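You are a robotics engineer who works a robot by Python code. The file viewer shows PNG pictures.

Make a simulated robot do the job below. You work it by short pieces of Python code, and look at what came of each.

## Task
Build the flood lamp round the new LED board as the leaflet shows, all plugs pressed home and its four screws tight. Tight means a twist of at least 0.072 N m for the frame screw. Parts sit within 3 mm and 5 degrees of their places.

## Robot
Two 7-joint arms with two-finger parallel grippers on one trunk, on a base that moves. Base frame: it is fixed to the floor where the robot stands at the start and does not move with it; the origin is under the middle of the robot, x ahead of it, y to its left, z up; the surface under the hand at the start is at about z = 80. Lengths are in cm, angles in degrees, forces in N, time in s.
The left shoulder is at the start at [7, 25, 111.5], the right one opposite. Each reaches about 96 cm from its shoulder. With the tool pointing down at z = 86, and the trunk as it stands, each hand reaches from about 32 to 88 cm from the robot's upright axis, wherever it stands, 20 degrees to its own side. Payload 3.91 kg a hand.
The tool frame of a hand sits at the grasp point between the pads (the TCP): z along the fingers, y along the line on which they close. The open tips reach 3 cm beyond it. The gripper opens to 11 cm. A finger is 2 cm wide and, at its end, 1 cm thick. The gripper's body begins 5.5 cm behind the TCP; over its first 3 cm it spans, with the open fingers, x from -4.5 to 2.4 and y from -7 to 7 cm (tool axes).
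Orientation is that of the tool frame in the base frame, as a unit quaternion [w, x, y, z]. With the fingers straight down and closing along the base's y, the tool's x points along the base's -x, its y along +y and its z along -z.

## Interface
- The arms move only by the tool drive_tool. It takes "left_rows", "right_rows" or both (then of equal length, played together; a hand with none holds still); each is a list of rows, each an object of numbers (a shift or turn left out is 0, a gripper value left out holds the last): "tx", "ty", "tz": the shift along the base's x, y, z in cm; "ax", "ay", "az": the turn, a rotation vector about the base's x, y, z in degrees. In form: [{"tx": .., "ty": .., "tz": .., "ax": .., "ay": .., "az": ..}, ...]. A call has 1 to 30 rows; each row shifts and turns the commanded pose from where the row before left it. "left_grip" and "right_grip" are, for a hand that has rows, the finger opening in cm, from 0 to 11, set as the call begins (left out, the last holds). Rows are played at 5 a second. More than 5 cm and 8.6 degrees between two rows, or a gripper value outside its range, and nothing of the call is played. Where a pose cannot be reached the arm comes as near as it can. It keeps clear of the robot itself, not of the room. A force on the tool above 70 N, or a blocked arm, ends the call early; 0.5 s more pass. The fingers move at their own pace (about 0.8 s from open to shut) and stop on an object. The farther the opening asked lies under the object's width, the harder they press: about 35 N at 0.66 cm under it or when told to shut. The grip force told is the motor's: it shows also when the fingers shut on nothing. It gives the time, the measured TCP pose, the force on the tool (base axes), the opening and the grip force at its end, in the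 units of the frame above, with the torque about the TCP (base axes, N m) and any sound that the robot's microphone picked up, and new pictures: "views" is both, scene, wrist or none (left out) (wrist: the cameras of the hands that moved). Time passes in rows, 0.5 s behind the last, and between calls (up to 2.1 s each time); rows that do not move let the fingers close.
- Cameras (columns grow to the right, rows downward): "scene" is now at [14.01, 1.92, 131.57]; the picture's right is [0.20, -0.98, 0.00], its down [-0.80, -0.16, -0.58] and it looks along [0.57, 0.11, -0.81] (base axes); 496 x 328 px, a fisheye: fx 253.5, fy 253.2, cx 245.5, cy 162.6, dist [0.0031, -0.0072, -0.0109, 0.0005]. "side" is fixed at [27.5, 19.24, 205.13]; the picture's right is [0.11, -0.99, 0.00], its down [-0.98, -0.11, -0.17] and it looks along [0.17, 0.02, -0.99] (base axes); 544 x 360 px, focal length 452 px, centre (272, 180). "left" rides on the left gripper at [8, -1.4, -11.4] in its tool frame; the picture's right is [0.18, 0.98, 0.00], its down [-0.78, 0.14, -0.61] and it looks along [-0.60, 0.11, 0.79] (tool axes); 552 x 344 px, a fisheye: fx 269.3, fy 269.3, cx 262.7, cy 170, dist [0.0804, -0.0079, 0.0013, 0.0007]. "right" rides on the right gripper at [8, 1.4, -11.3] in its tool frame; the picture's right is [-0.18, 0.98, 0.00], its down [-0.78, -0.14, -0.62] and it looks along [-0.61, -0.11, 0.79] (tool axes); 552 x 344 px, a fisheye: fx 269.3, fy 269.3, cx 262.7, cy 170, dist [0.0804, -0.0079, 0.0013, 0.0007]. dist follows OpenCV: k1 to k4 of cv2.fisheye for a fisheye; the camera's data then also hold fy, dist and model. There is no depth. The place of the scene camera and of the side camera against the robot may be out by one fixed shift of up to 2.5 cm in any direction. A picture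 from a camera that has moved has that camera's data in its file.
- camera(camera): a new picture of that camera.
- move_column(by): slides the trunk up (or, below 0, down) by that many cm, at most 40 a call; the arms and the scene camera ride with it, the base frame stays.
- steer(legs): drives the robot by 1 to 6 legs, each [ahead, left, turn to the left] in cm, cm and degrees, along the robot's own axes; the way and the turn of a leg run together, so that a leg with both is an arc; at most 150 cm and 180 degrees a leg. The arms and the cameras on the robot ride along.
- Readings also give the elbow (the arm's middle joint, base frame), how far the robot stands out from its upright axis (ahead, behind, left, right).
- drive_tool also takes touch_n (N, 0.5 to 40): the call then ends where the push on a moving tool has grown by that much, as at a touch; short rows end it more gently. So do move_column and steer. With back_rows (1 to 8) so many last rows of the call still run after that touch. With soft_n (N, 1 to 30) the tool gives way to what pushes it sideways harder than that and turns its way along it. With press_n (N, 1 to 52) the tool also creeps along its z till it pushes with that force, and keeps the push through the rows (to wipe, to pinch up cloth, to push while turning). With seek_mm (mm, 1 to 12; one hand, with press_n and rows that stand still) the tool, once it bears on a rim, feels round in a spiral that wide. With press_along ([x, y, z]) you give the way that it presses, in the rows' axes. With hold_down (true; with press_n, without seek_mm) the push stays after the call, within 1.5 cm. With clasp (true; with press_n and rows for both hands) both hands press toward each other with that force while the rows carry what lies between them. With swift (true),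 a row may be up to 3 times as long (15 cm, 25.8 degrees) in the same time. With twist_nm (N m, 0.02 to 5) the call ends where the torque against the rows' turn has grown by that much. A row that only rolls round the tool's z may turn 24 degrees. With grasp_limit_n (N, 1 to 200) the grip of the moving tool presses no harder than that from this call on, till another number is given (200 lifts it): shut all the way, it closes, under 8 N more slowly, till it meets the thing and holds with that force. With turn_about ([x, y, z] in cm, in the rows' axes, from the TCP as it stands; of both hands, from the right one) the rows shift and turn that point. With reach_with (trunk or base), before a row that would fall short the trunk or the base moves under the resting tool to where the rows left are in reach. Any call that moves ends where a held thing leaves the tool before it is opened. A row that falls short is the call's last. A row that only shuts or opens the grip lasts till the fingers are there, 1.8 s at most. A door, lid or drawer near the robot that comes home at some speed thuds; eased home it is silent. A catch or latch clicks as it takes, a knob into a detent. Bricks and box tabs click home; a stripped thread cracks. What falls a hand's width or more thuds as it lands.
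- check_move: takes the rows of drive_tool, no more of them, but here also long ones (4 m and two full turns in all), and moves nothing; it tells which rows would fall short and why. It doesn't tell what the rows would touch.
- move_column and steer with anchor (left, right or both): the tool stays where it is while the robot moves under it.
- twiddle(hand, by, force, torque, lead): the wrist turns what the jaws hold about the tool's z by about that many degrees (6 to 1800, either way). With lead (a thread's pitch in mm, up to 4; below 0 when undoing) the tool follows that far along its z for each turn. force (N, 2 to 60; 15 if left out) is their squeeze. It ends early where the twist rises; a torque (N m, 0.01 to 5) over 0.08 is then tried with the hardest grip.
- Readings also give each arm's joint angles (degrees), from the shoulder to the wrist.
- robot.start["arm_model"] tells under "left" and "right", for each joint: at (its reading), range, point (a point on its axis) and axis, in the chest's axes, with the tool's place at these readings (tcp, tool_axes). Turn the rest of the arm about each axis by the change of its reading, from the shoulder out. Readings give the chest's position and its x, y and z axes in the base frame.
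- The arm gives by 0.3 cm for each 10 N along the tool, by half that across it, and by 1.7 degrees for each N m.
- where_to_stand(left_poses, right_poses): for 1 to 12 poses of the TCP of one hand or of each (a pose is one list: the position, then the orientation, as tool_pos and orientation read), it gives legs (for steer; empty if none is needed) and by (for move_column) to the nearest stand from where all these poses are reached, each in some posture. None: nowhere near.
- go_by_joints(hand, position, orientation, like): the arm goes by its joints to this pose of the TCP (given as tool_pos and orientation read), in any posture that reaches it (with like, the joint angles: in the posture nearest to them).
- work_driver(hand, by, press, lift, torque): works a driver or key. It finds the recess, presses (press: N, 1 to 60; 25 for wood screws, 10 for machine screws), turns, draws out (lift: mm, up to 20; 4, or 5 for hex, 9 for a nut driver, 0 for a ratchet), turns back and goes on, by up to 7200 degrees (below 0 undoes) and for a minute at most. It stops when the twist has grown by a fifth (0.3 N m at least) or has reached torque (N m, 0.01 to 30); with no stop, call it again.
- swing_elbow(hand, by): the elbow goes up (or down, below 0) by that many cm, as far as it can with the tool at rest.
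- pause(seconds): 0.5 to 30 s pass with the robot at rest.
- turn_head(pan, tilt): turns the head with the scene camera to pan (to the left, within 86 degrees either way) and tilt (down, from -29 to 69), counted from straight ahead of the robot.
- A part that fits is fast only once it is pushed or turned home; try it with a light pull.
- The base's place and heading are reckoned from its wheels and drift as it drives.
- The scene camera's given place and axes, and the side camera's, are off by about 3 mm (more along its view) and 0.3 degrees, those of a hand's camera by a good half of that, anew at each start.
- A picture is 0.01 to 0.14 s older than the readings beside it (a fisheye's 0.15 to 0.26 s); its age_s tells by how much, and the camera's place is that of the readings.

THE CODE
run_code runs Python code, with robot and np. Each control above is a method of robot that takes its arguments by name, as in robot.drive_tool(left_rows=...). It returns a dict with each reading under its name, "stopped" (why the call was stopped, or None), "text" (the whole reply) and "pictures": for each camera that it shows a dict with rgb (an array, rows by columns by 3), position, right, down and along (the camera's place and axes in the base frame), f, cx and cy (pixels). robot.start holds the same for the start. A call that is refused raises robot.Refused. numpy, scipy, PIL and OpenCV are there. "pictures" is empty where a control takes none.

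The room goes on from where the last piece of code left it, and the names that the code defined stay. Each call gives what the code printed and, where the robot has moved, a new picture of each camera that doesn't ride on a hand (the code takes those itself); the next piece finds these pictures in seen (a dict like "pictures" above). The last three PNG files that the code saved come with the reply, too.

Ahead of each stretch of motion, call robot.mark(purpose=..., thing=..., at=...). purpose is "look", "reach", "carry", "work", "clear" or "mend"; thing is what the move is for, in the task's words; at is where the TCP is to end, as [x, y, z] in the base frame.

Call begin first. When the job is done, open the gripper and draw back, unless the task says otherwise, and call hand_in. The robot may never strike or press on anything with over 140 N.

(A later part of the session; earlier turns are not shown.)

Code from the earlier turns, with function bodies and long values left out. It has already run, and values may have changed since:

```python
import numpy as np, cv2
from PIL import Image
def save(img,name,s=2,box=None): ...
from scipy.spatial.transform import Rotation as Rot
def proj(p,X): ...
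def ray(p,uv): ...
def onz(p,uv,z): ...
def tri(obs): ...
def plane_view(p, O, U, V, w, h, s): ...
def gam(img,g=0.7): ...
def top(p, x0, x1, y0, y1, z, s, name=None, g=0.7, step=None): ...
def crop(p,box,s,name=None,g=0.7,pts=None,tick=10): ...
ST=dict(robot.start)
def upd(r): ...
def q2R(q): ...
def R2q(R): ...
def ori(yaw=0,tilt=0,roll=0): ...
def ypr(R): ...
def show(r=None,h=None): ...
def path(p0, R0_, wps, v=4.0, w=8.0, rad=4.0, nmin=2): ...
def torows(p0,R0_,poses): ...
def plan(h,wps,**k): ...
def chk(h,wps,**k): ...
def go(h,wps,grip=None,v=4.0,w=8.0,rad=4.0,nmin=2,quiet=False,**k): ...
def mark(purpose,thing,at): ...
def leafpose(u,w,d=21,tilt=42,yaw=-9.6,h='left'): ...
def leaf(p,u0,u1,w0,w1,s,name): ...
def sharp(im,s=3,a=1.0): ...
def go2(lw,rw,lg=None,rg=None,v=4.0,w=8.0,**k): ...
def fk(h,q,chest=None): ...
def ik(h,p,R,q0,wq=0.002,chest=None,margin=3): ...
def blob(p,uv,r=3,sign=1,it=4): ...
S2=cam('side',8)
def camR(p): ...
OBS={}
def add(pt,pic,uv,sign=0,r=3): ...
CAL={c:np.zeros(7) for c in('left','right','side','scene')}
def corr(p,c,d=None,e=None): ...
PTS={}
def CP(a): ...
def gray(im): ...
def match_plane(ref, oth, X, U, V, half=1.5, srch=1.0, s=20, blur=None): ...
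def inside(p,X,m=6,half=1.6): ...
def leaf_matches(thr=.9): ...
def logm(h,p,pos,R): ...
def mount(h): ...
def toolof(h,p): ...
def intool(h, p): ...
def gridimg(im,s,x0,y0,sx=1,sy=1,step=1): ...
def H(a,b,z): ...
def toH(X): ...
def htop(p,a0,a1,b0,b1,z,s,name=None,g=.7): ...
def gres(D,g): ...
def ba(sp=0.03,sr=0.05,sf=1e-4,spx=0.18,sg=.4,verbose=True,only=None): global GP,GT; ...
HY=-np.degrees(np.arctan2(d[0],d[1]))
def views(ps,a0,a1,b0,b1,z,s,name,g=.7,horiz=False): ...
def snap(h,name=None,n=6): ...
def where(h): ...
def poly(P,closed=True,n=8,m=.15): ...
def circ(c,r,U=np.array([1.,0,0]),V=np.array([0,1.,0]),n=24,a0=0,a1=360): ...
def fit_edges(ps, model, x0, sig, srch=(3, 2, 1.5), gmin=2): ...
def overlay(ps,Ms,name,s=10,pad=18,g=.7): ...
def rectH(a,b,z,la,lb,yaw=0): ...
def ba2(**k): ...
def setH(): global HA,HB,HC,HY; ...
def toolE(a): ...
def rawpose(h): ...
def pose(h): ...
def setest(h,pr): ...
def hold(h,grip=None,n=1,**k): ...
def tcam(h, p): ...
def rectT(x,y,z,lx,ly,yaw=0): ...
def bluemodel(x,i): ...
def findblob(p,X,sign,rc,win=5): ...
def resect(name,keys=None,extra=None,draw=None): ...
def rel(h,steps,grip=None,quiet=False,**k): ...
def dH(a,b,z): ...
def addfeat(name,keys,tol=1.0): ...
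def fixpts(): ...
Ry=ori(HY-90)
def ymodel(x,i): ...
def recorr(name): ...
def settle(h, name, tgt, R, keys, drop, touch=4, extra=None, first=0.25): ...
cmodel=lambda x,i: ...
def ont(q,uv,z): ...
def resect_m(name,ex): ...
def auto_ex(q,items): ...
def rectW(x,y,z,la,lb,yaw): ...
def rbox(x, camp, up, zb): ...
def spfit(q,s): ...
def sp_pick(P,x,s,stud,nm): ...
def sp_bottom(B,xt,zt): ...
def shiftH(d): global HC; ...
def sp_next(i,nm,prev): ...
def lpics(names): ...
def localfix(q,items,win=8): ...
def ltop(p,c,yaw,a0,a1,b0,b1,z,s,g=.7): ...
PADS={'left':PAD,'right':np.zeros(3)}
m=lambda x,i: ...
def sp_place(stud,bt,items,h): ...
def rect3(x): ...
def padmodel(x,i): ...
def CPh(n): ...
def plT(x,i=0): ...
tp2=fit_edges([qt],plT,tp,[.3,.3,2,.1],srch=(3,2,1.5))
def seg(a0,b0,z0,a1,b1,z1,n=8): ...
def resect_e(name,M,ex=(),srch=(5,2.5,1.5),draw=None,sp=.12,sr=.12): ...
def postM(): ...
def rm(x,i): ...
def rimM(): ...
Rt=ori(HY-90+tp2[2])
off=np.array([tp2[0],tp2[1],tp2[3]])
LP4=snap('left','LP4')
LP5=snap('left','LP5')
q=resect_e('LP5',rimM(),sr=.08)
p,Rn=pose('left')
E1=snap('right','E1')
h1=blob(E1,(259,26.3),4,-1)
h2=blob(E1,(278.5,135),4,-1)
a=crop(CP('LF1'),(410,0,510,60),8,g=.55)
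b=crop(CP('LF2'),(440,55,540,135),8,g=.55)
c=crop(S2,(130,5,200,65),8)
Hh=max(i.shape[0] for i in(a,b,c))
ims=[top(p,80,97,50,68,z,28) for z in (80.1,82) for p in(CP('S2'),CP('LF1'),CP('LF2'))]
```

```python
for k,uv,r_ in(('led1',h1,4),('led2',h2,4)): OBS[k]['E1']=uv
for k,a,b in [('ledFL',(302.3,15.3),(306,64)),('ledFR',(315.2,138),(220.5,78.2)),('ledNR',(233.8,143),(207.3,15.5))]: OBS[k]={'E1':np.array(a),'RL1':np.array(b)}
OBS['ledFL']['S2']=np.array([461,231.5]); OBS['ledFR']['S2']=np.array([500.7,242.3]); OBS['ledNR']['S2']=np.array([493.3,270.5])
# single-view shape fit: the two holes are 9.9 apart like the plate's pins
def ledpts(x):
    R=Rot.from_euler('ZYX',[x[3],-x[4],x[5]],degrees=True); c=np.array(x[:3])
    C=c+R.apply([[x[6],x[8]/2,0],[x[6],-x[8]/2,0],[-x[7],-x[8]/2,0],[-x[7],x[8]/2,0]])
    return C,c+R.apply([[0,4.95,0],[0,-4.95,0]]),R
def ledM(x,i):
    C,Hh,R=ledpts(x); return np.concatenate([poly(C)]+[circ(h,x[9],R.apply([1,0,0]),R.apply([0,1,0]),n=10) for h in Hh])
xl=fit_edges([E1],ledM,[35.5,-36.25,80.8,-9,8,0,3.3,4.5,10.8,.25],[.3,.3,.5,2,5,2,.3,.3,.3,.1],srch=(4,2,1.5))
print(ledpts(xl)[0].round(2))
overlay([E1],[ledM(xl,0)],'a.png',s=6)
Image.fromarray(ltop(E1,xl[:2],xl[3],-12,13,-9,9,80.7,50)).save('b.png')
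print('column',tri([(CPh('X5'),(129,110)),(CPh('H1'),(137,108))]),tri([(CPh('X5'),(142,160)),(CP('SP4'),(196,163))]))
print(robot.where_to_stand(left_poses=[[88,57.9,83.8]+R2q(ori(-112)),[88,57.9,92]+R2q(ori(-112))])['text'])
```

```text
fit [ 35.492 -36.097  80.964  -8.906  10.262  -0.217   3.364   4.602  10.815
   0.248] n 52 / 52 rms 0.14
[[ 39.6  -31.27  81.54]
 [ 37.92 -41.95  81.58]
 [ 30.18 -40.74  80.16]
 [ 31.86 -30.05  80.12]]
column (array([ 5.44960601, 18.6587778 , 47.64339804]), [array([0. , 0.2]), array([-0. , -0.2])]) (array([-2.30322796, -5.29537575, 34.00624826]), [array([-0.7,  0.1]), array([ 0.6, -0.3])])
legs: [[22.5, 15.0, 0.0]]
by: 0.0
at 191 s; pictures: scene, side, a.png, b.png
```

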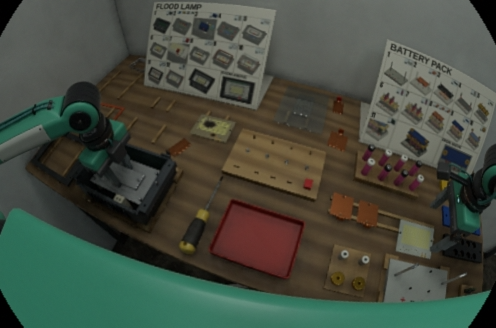

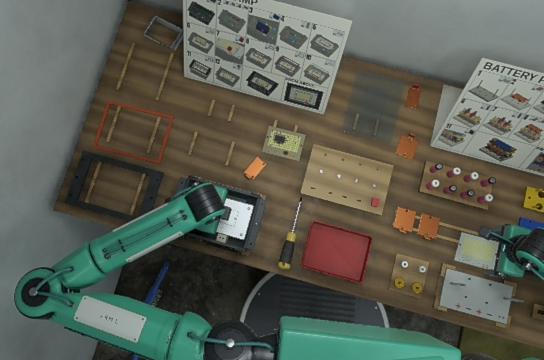

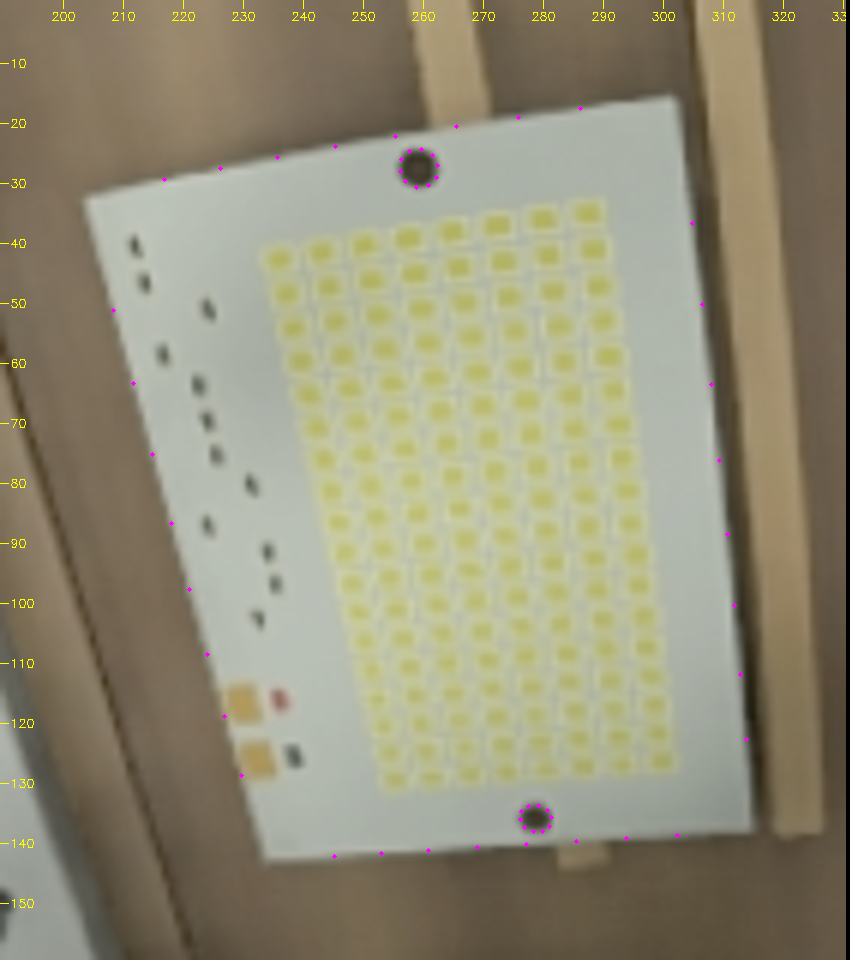

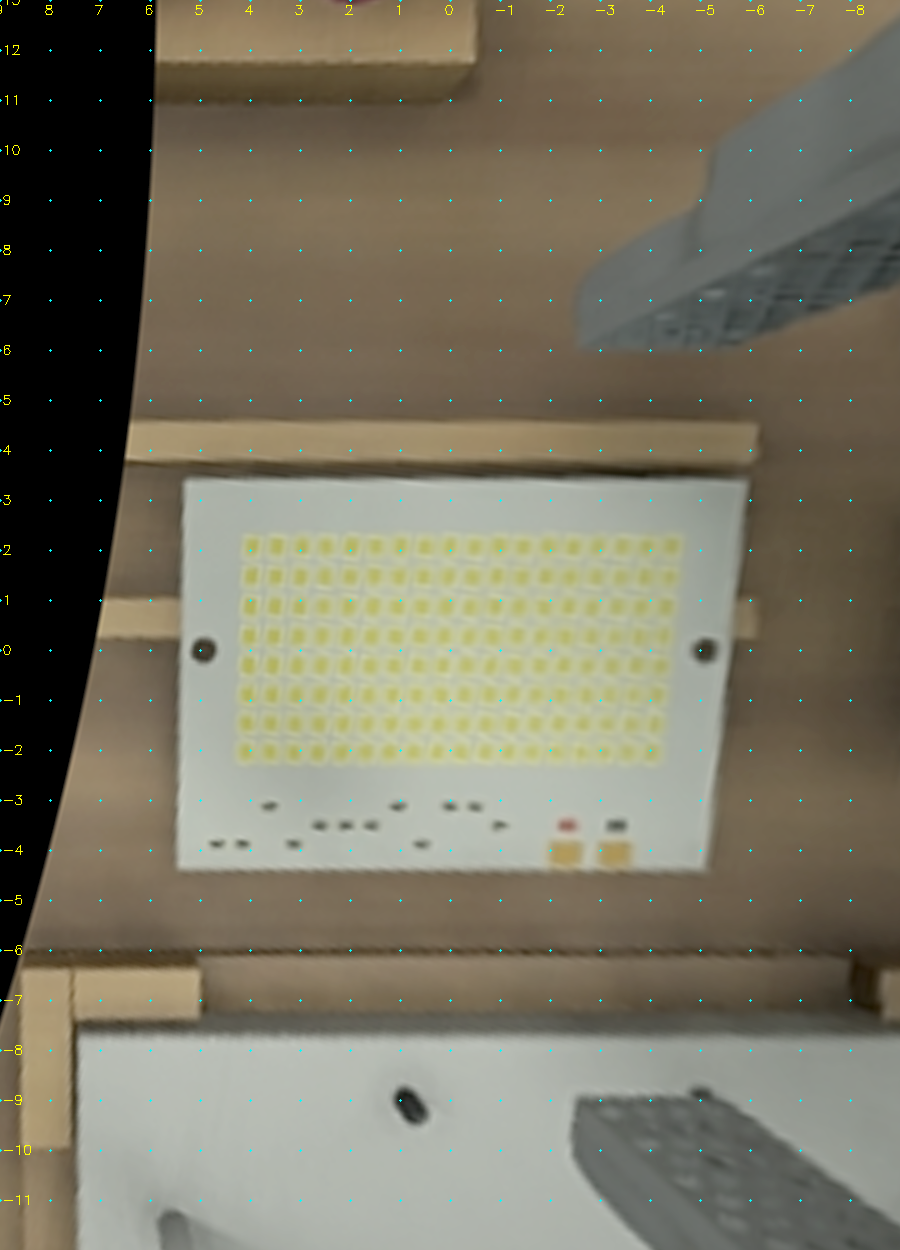

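```python
p0,_=pose('left'); mark('clear','steel plate',p0+[0,0,10])
hold('left',5.0)
LA=np.array([np.cos(np.radians(xl[3])),np.sin(np.radians(xl[3])),0]); LB=np.array([-LA[1],LA[0],0]); LC=np.array([xl[0],xl[1],0])
# near finger is on the tool's -y side: roll so that it is a hair lower
Rl=Rot.from_rotvec(-np.radians(.6)*LB)*ori(xl[3]-90); print((Rl.apply([0,-5,3])-Rl.apply([0,5,3])).round(2))
setest('right',E1['tool'])
rt=LC+0.1*LA+[0,0,84.3]-Rl.apply(PADS['right'])
lw=[(p0+[0,0,6],None),(H(1,6,99),Ry)]
mark('reach','new LED board',rt)
go2(lw,[(rt,Rl)],rg=9.9)
E2=snap('right','E2'); M1=snap('left','M1')
xl2=fit_edges([E2],lambda x,i:ledM(np.r_[x,xl[3:]],i)[np.r_[16:32,32:52]],xl[:3],[.3,.3,.3],srch=(4,2,1.5))
tp_,R_=E2['tool']; print('tool rel board',((tp_-xl2)@LA).round(2),((tp_-xl2)@LB).round(2),(tp_-xl2)[2].round(2),ypr(R_))
save(gam(E2['rgb']),'a.png',2.5); save(gam(M1['rgb']),'b.png',2.5)
```

```text
left [36.6, 34.94, 88.08] ypr [-99.08   0.34  -0.14] F [-0.9, -0.1, 0.6] M [0.01, -0.01, -0.01] w 5.04 g 0.2 J [61.3, 81.6, -69.0, 137.9, 82.0, -88.0, -43.4] elb [14.22, 64.4, 108.61]
 t 191.5 stopped None ["left joints allow a turn about the tool's z of: [120.0, -210.0]"]
[-9.88  1.55 -0.1 ]
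left [38.94, 40.56, 98.99] ypr [-9.917e+01  6.000e-02  2.500e-01] F [0.7, -1.1, -0.5] M [0.0, -0.02, -0.01] w 5.04 g 0.1 J [70.7, 86.4, -58.3, 130.9, 97.1, -99.7, -54.4] elb [11.3, 64.49, 111.37]
right [35.68, -36.25, 84.32] ypr [-99.08   0.11   0.66] F [-0.7, -0.4, 0.1] M [0.02, 0.0, -0.03] w 9.88 g 0.1 J [80.3, 84.8, -96.9, 138.0, -103.7, 79.4, -26.4] elb [12.11, -64.87, 110.51]
 t 192.9 stopped None ["left joints allow a turn about the tool's z of: [110.0, -220.0]", "right joints allow a turn about the tool's z of: [190.0, -140.0]"]
fit [ 35.547 -36.342  80.812] n 36 / 36 rms 0.17
tool rel board 0.16 -0.06 3.61 [-98.94   0.11   0.6 ]
at 193 s; pictures: scene, side, a.png, b.png
```

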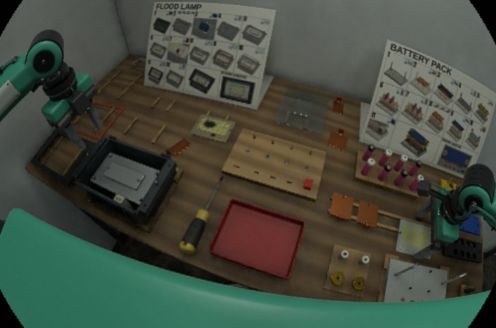

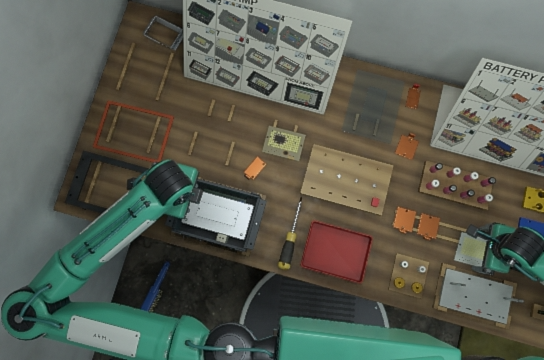

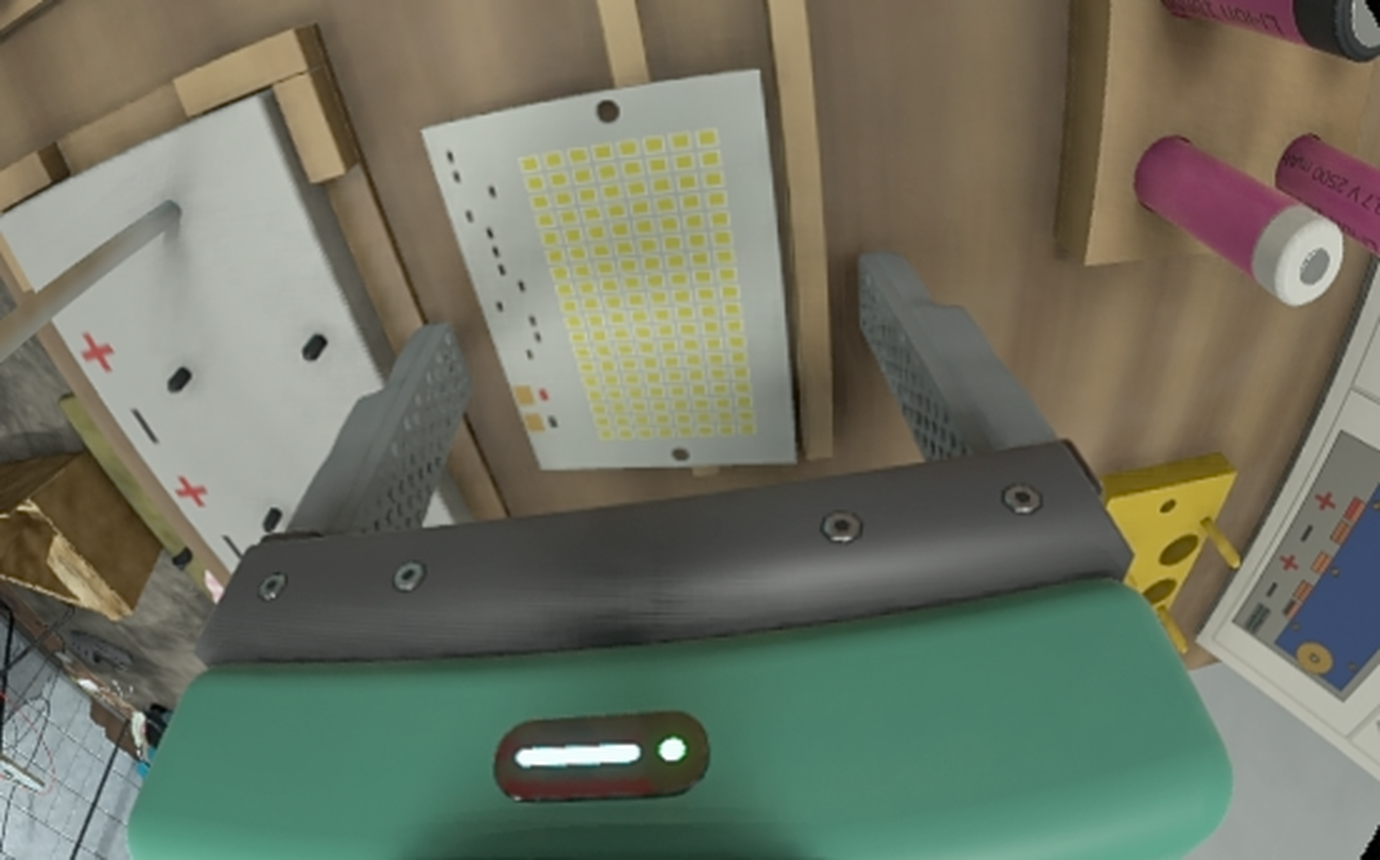

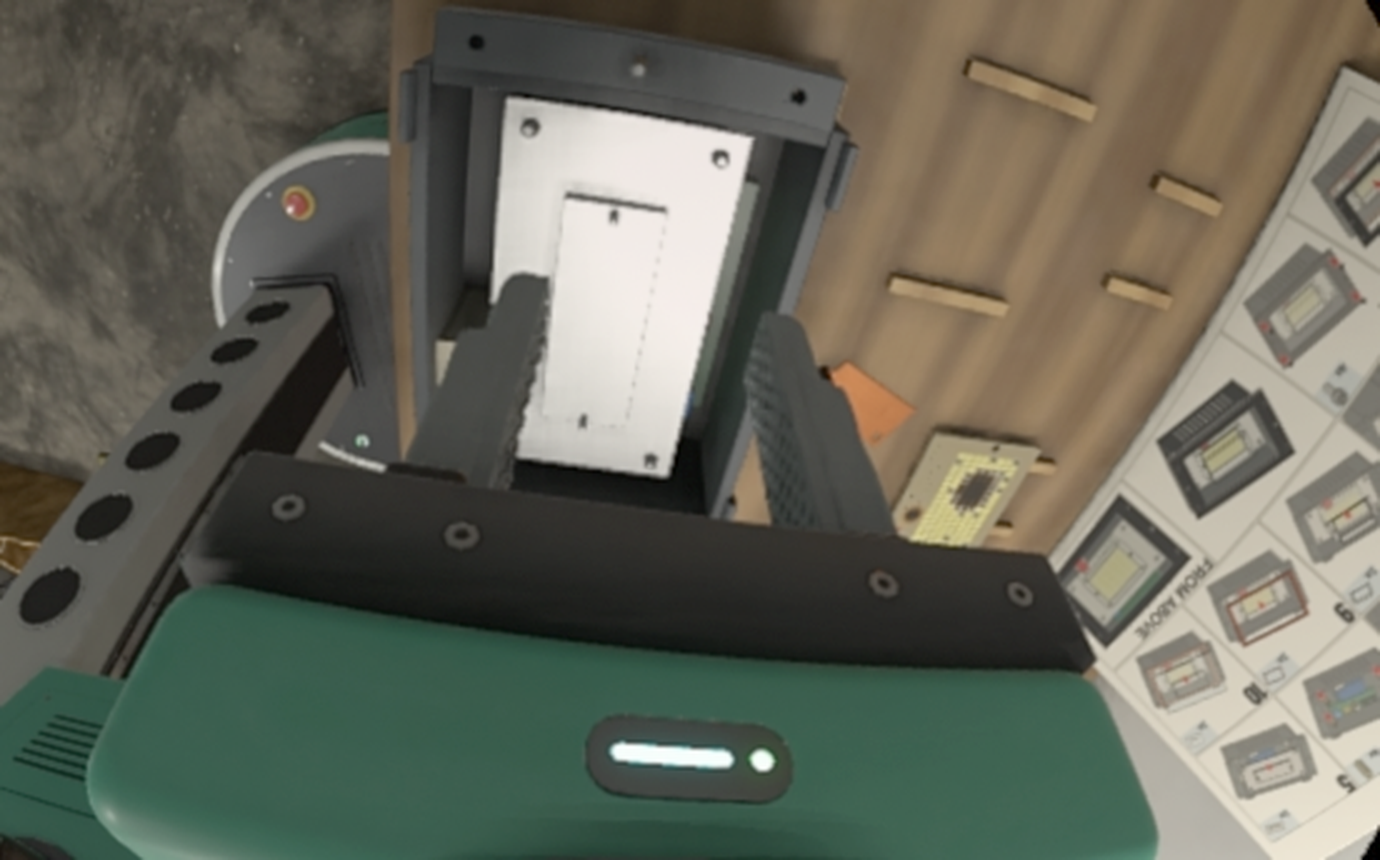

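```python
r=rel('right',[[0,0,-.5],[0,0,-.3]]+[[0,0,-.15]]*6,touch_n=2)
p,_=where('right'); E3=snap('right','E3')
xl3=fit_edges([E3],lambda x,i:ledM(np.r_[x,xl[3:]],i)[np.r_[16:32,32:52]],xl2,[.3,.3,.3],srch=(4,2,1.5))
tp_,R_=E3['tool']; print('tool rel board',((tp_-xl3)@LA).round(2),((tp_-xl3)@LB).round(2),(tp_-xl3)[2].round(2),ypr(R_))
crop(E3,(130,20,380,220),5,'a.png');
```

```text
right [35.57, -36.31, 83.07] ypr [-99.08   0.18   0.75] F [0.4, 0.1, 0.6] M [-0.02, 0.0, 0.01] w 9.88 g 0.1 J [78.6, 84.4, -97.8, 137.5, -105.8, 77.8, -26.0] elb [12.72, -64.63, 110.1]
 t 194.8 stopped stopped in row 7 (right hand): the force on the tool changed by as much as was asked; the commanded pose now lies on the row's line, as far along as the tool got ["right joints allow a turn about the tool's z of: [190.0, -140.0]", "stopped in row 7 (right hand): the force on the tool changed by as much as was asked; the commanded pose now lies on the row's line, as far along as the tool got"]
right true [ 35.54 -36.31  83.12] H [  9.92 -70.52  83.12] ypr [-99.03   0.13   0.67]
fit [ 35.435 -36.23   81.103] n 35 / 36 rms 0.32
tool rel board 0.09 -0.06 2.08 [-9.898e+01  7.000e-02  5.900e-01]
at 195 s; pictures: scene, side, a.png
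```

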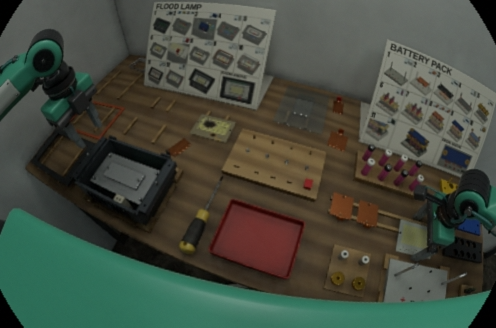

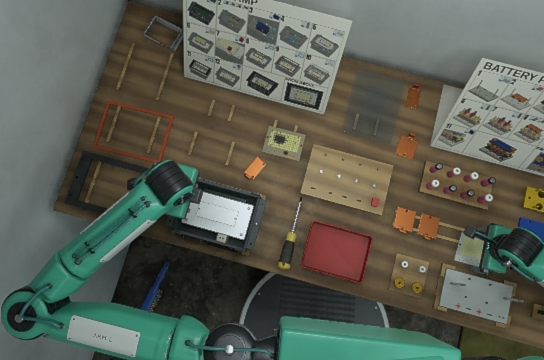

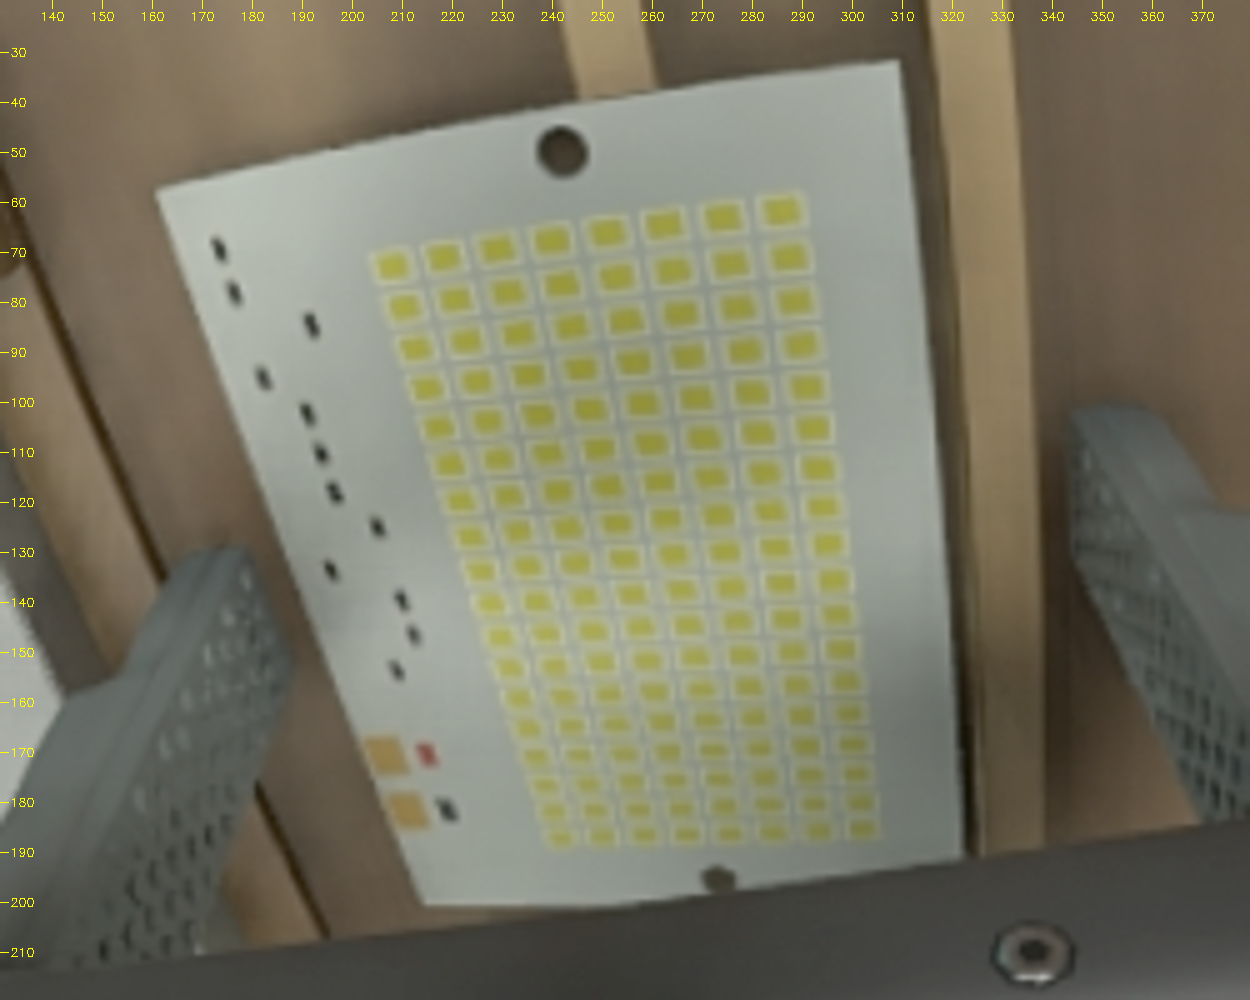

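```python
mark('work','new LED board',p+1.15*LA+[0,0,.25])
st=[.4*LA+[0,0,-.04]]+[.4*LA]*4+[.1*LA,np.r_[-.45*LA+[0,0,.1],.3*LB],np.r_[-.45*LA+[0,0,.15],.3*LB]]
r=rel('right',st,touch_n=12)
E4=snap('right','E4')
def ledM2(x,i): return ledM(np.r_[x,xl[6:]],i)[np.r_[0:8,16:32,32:52]]
xl4=fit_edges([E4],ledM2,np.r_[xl3[:2]+1.7*LA[:2],81.0,xl[3],0,0],[.5,.5,.3,3,5,2],srch=(8,4,2,1.5))
tp_,R_=E4['tool']; print('tool rel board',((tp_-xl4[:3])@LA).round(2),((tp_-xl4[:3])@LB).round(2),(tp_-xl4[:3])[2].round(2),ypr(R_))
crop(E4,(130,20,380,220),5,'a.png',pts=proj(E4,ledM2(xl4,0)[:,:3]));
```

```text
right [36.82, -36.43, 83.4] ypr [-98.92   0.24   0.1 ] F [0.2, 0.5, 0.1] M [-0.01, 0.04, -0.04] w 9.88 g 0.0 J [78.8, 82.7, -96.6, 135.3, -104.1, 78.8, -26.9] elb [14.02, -64.3, 110.25]
 t 196.8 stopped None ["right joints allow a turn about the tool's z of: [200.0, -140.0]"]
fit [ 37.124 -36.368  81.103  -8.812   0.564  -0.409] n 44 / 44 rms 0.32
tool rel board -0.15 0.02 2.22 [-9.893e+01  2.100e-01 -1.000e-02]
at 197 s; pictures: scene, side, a.png
```

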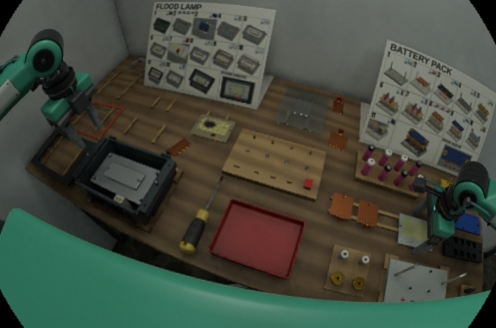

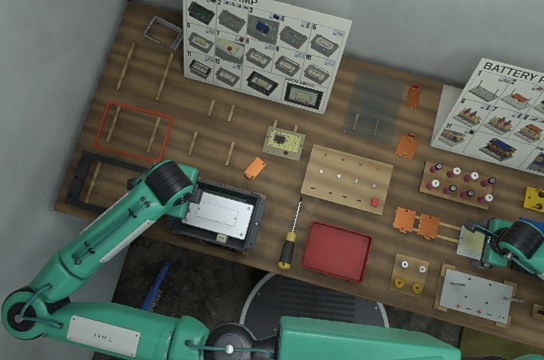

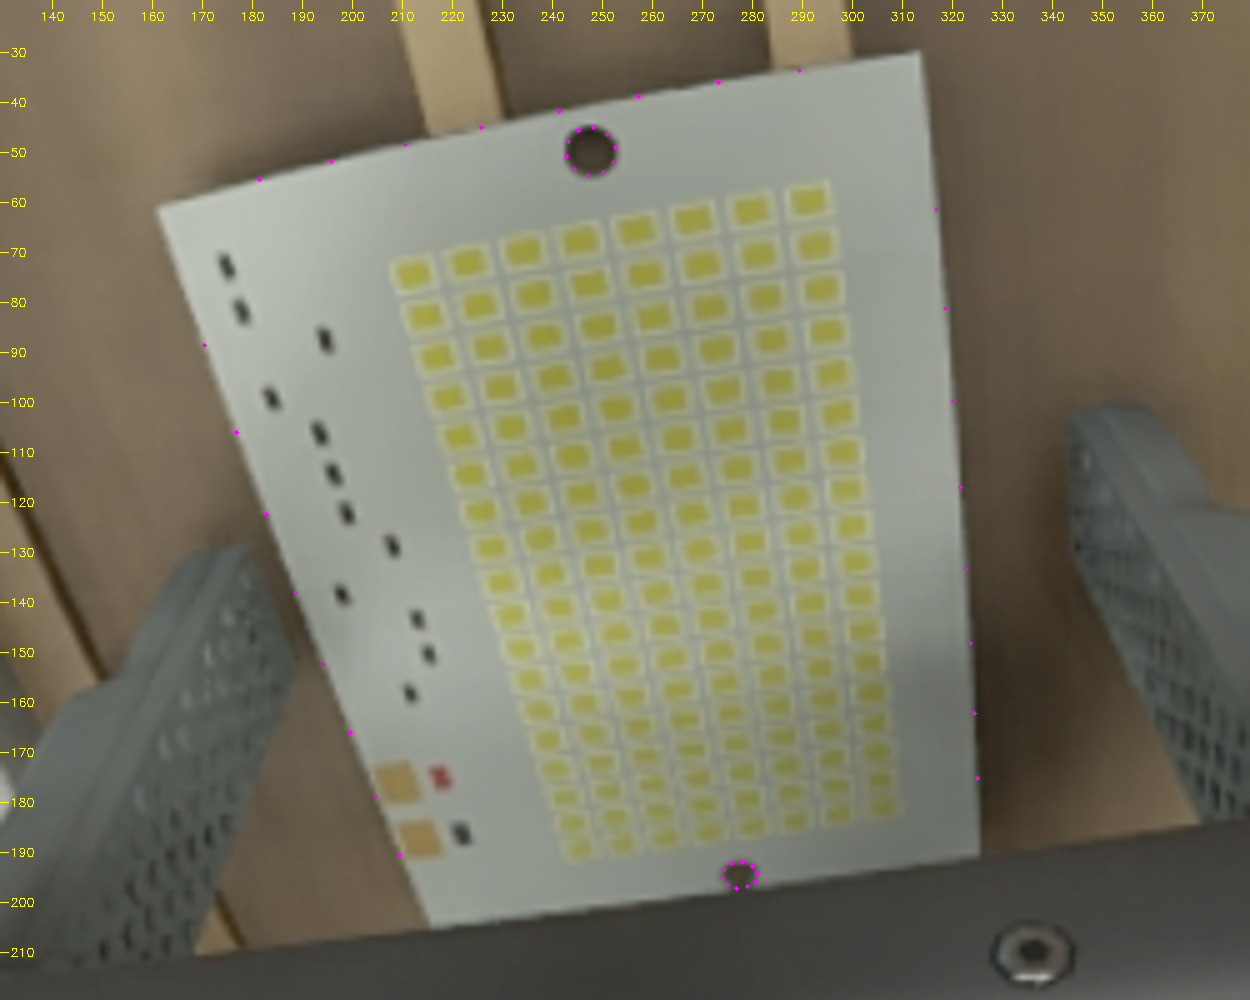

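```python
mark('reach','new LED board',pose('right')[0]-.4*LA+[0,0,.15])
r=rel('right',[-.38*LA+[0,0,.15],[0,0,0],[0,0,0]],grip=7.2)
E5=snap('right','E5'); qt=tcam('right',E5)
def ledT(x,i=0):
    # in the tool frame: x,y,z of the hole line's middle, turns about tool z,x,y
    R=Rot.from_euler('ZXY',x[3:6],degrees=True); c=np.array(x[:3]); L=xl[8]/2
    C=c+R.apply([[L,xl[6],0],[-L,xl[6],0],[-L,-xl[7],0],[L,-xl[7],0]])
    return np.concatenate([poly(C[[0,1]],False,m=.05,n=14)[:5],poly(C[[3,2]],False,m=.05,n=14)[:5],poly(C[[0,1]],False,m=.1,n=14)[-3:],poly(C[[3,0]],False)]+[circ(c+R.apply([s*4.95,0,0]),.25,n=10) for s in(1,-1)])
tl=fit_edges([qt],ledT,[0,.55,2.37,0,0,0],[.3,.3,.3,2,2,2],srch=(4,2,1.5))
crop(E5,(130,20,380,220),5,'a.png',pts=proj(qt,ledT(tl)[:,:3]));
```

```text
right [36.42, -36.43, 83.44] ypr [-9.908e+01  2.500e-01 -6.000e-02] F [0.8, 0.4, -0.2] M [0.01, 0.02, 0.01] w 7.77 g 33.8 J [78.7, 83.3, -96.5, 136.0, -104.1, 79.0, -26.8] elb [13.46, -64.55, 110.28]
 t 197.9 stopped None ["right joints allow a turn about the tool's z of: [200.0, -140.0]"]
fit [-0.065  0.539  2.361 -0.111 -0.667  0.012] n 41 / 41 rms 0.15
at 198 s; pictures: scene, side, a.png
```

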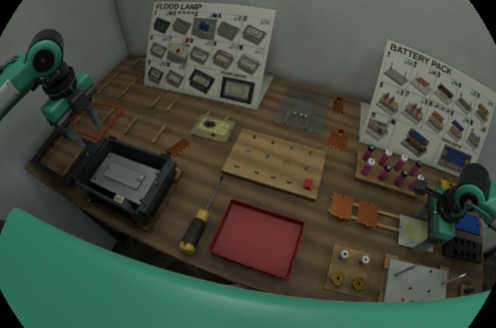

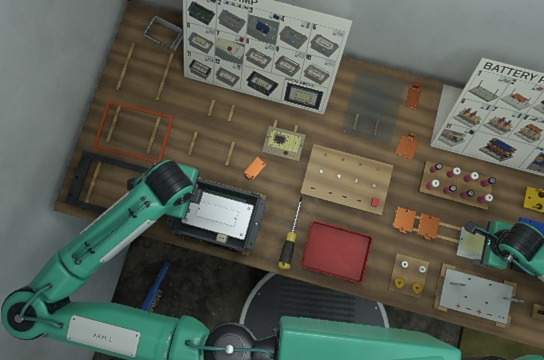

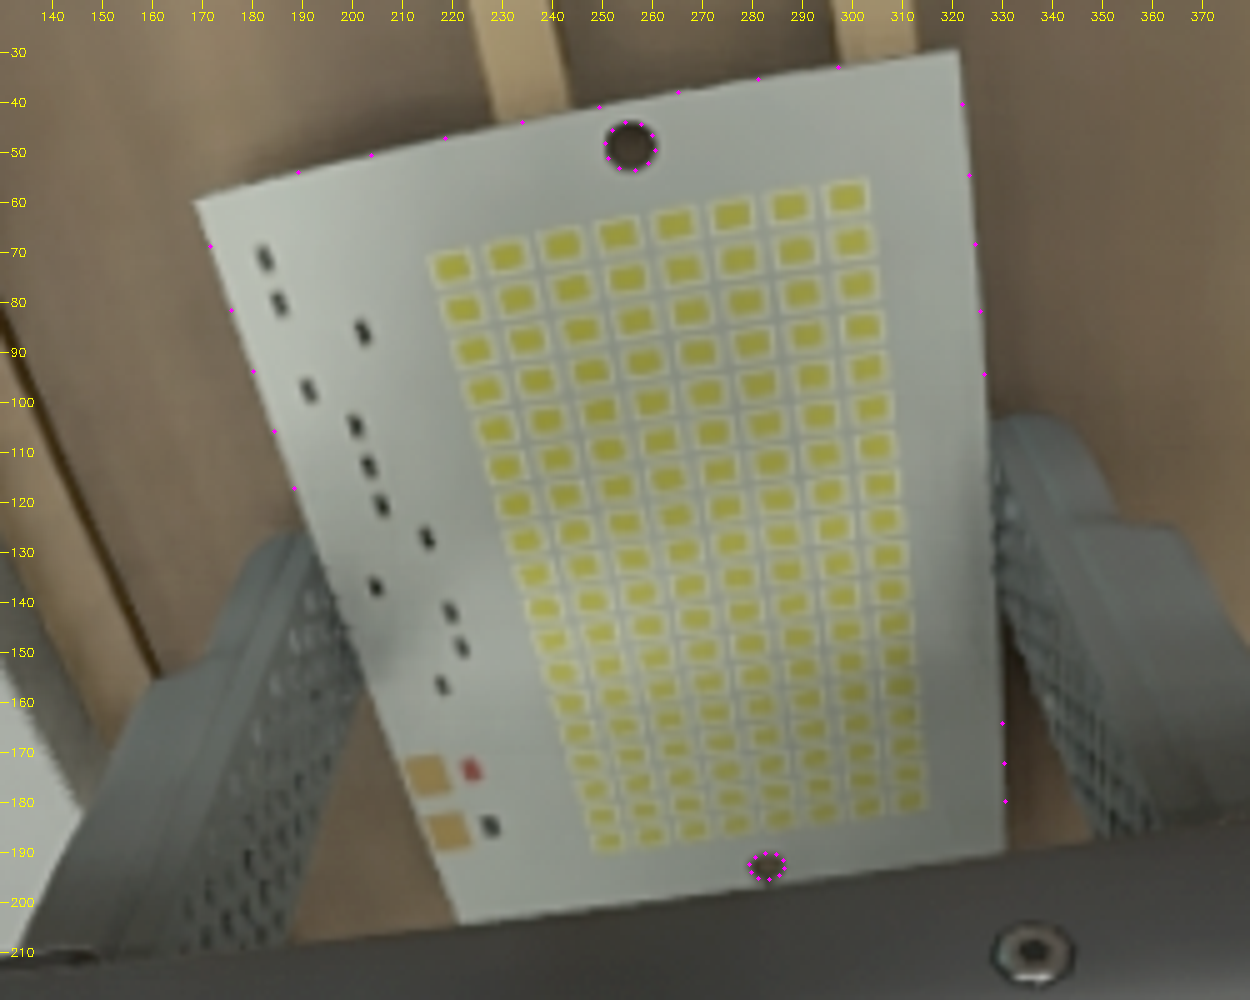

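```python
p0,_=pose('right'); Rr=ori(-112)
rw=[(p0+[0,0,13],None),([42,-14,101],Ry)]
lw=[([64,56,99],Rr)]
go2(lw,rw,check=True)
mark('carry','new LED board',[42,-14,101])
go2(lw,rw,lg=8.6,v=3.5)
E6=snap('right','E6'); qt=tcam('right',E6); tl=fit_edges([qt],ledT,tl,[.3,.3,.3,2,2,2],srch=(3,2,1.5))
M2=snap('left','M2'); save(gam(M2['rgb']),'a.png',2.5); print(ST['stands out'],ST['robot x, y, heading'])
```

```text
11 every row is in reach
left [63.88, 55.97, 99.0] ypr [-1.1192e+02  3.0000e-02 -1.6000e-01] F [0.6, -0.2, 0.2] M [0.0, -0.03, -0.04] w 8.66 g 0.1 J [78.9, 60.6, -61.4, 71.8, 78.5, -106.0, -103.7] elb [28.01, 59.14, 108.44]
right [41.88, -13.72, 100.94] ypr [-9.892e+01  1.000e-02 -1.600e-01] F [0.5, -0.2, -0.4] M [0.03, 0.04, 0.0] w 7.77 g 34.6 J [97.7, 42.4, -83.1, 128.3, -78.1, 95.8, 5.9] elb [37.62, -50.58, 116.11]
 t 201.2 stopped None ["left joints allow a turn about the tool's z of: [60.0, -280.0]", "right joints allow a turn about the tool's z of: [170.0, -180.0]"]
fit [-0.064  0.539  2.363 -0.096 -0.628 -0.037] n 40 / 41 rms 0.2
[70.0, 29.0, 66.7, 57.6] [0.06, -0.03, -0.1]
at 201 s; pictures: scene, side, a.png
```

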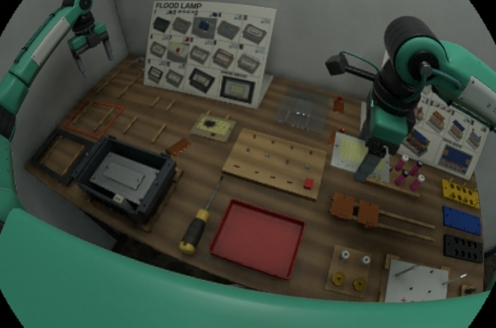

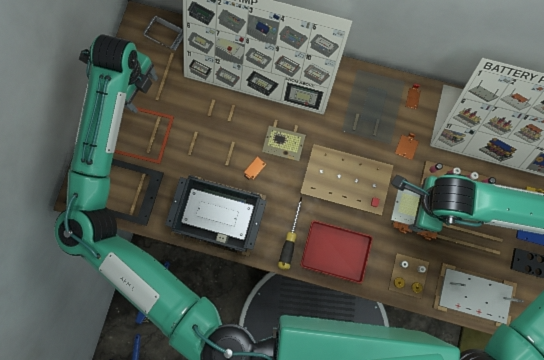

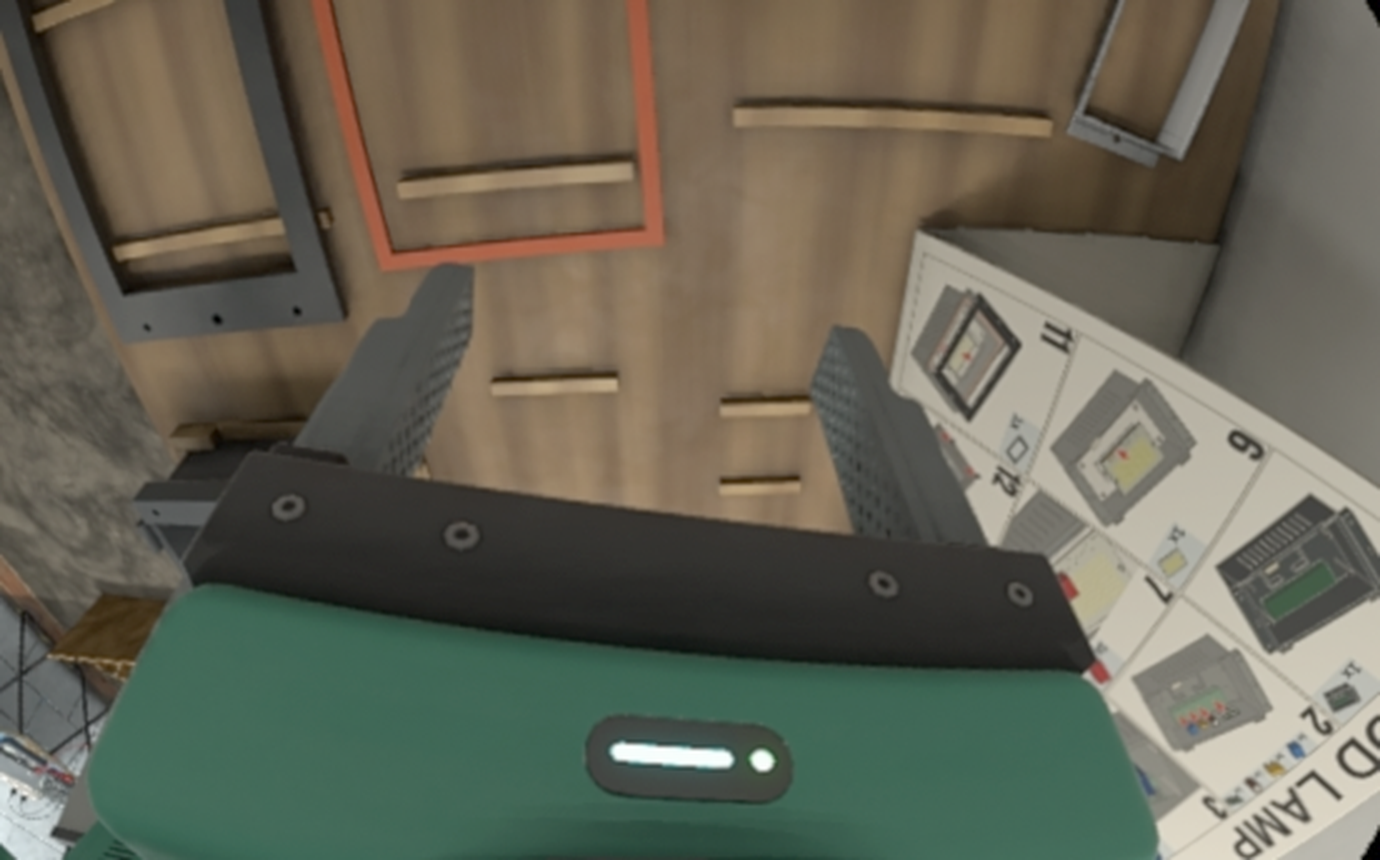

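```python
print('CAL',CAL)
sd=snap('side'); sc=snap('scene'); lf=snap('left')
save(gam(sd['rgb'],.7),'a.png',2.5); save(gam(sc['rgb'],.7),'b.png',2.5); save(gam(lf['rgb'],.7),'c.png',2.5)
```

```text
CAL {'left': array([ 1.25903030e-01,  5.31940984e-03, -2.45334855e-01, -2.23964074e-02,
        1.51630052e-01, -1.33416731e-02,  9.93051109e-06]), 'right': array([ 5.63589178e-02,  2.46792891e-01, -8.95263740e-02,  1.37624334e-01,
       -3.39935538e-02, -1.12003590e-01, -8.65193624e-07]), 'side': array([-1.55550733e-01,  6.52057203e-01, -3.32031588e-01, -5.55483298e-02,
        1.14818730e-01, -1.06285172e-01, -5.07519684e-08]), 'scene': array([2.21559830e-01, 9.29169729e-01, 1.83649377e-01, 8.08060451e-02,
       1.78419856e-01, 1.08422366e-01, 5.04772641e-07])}
at 201 s; pictures: a.png, b.png, c.png
```

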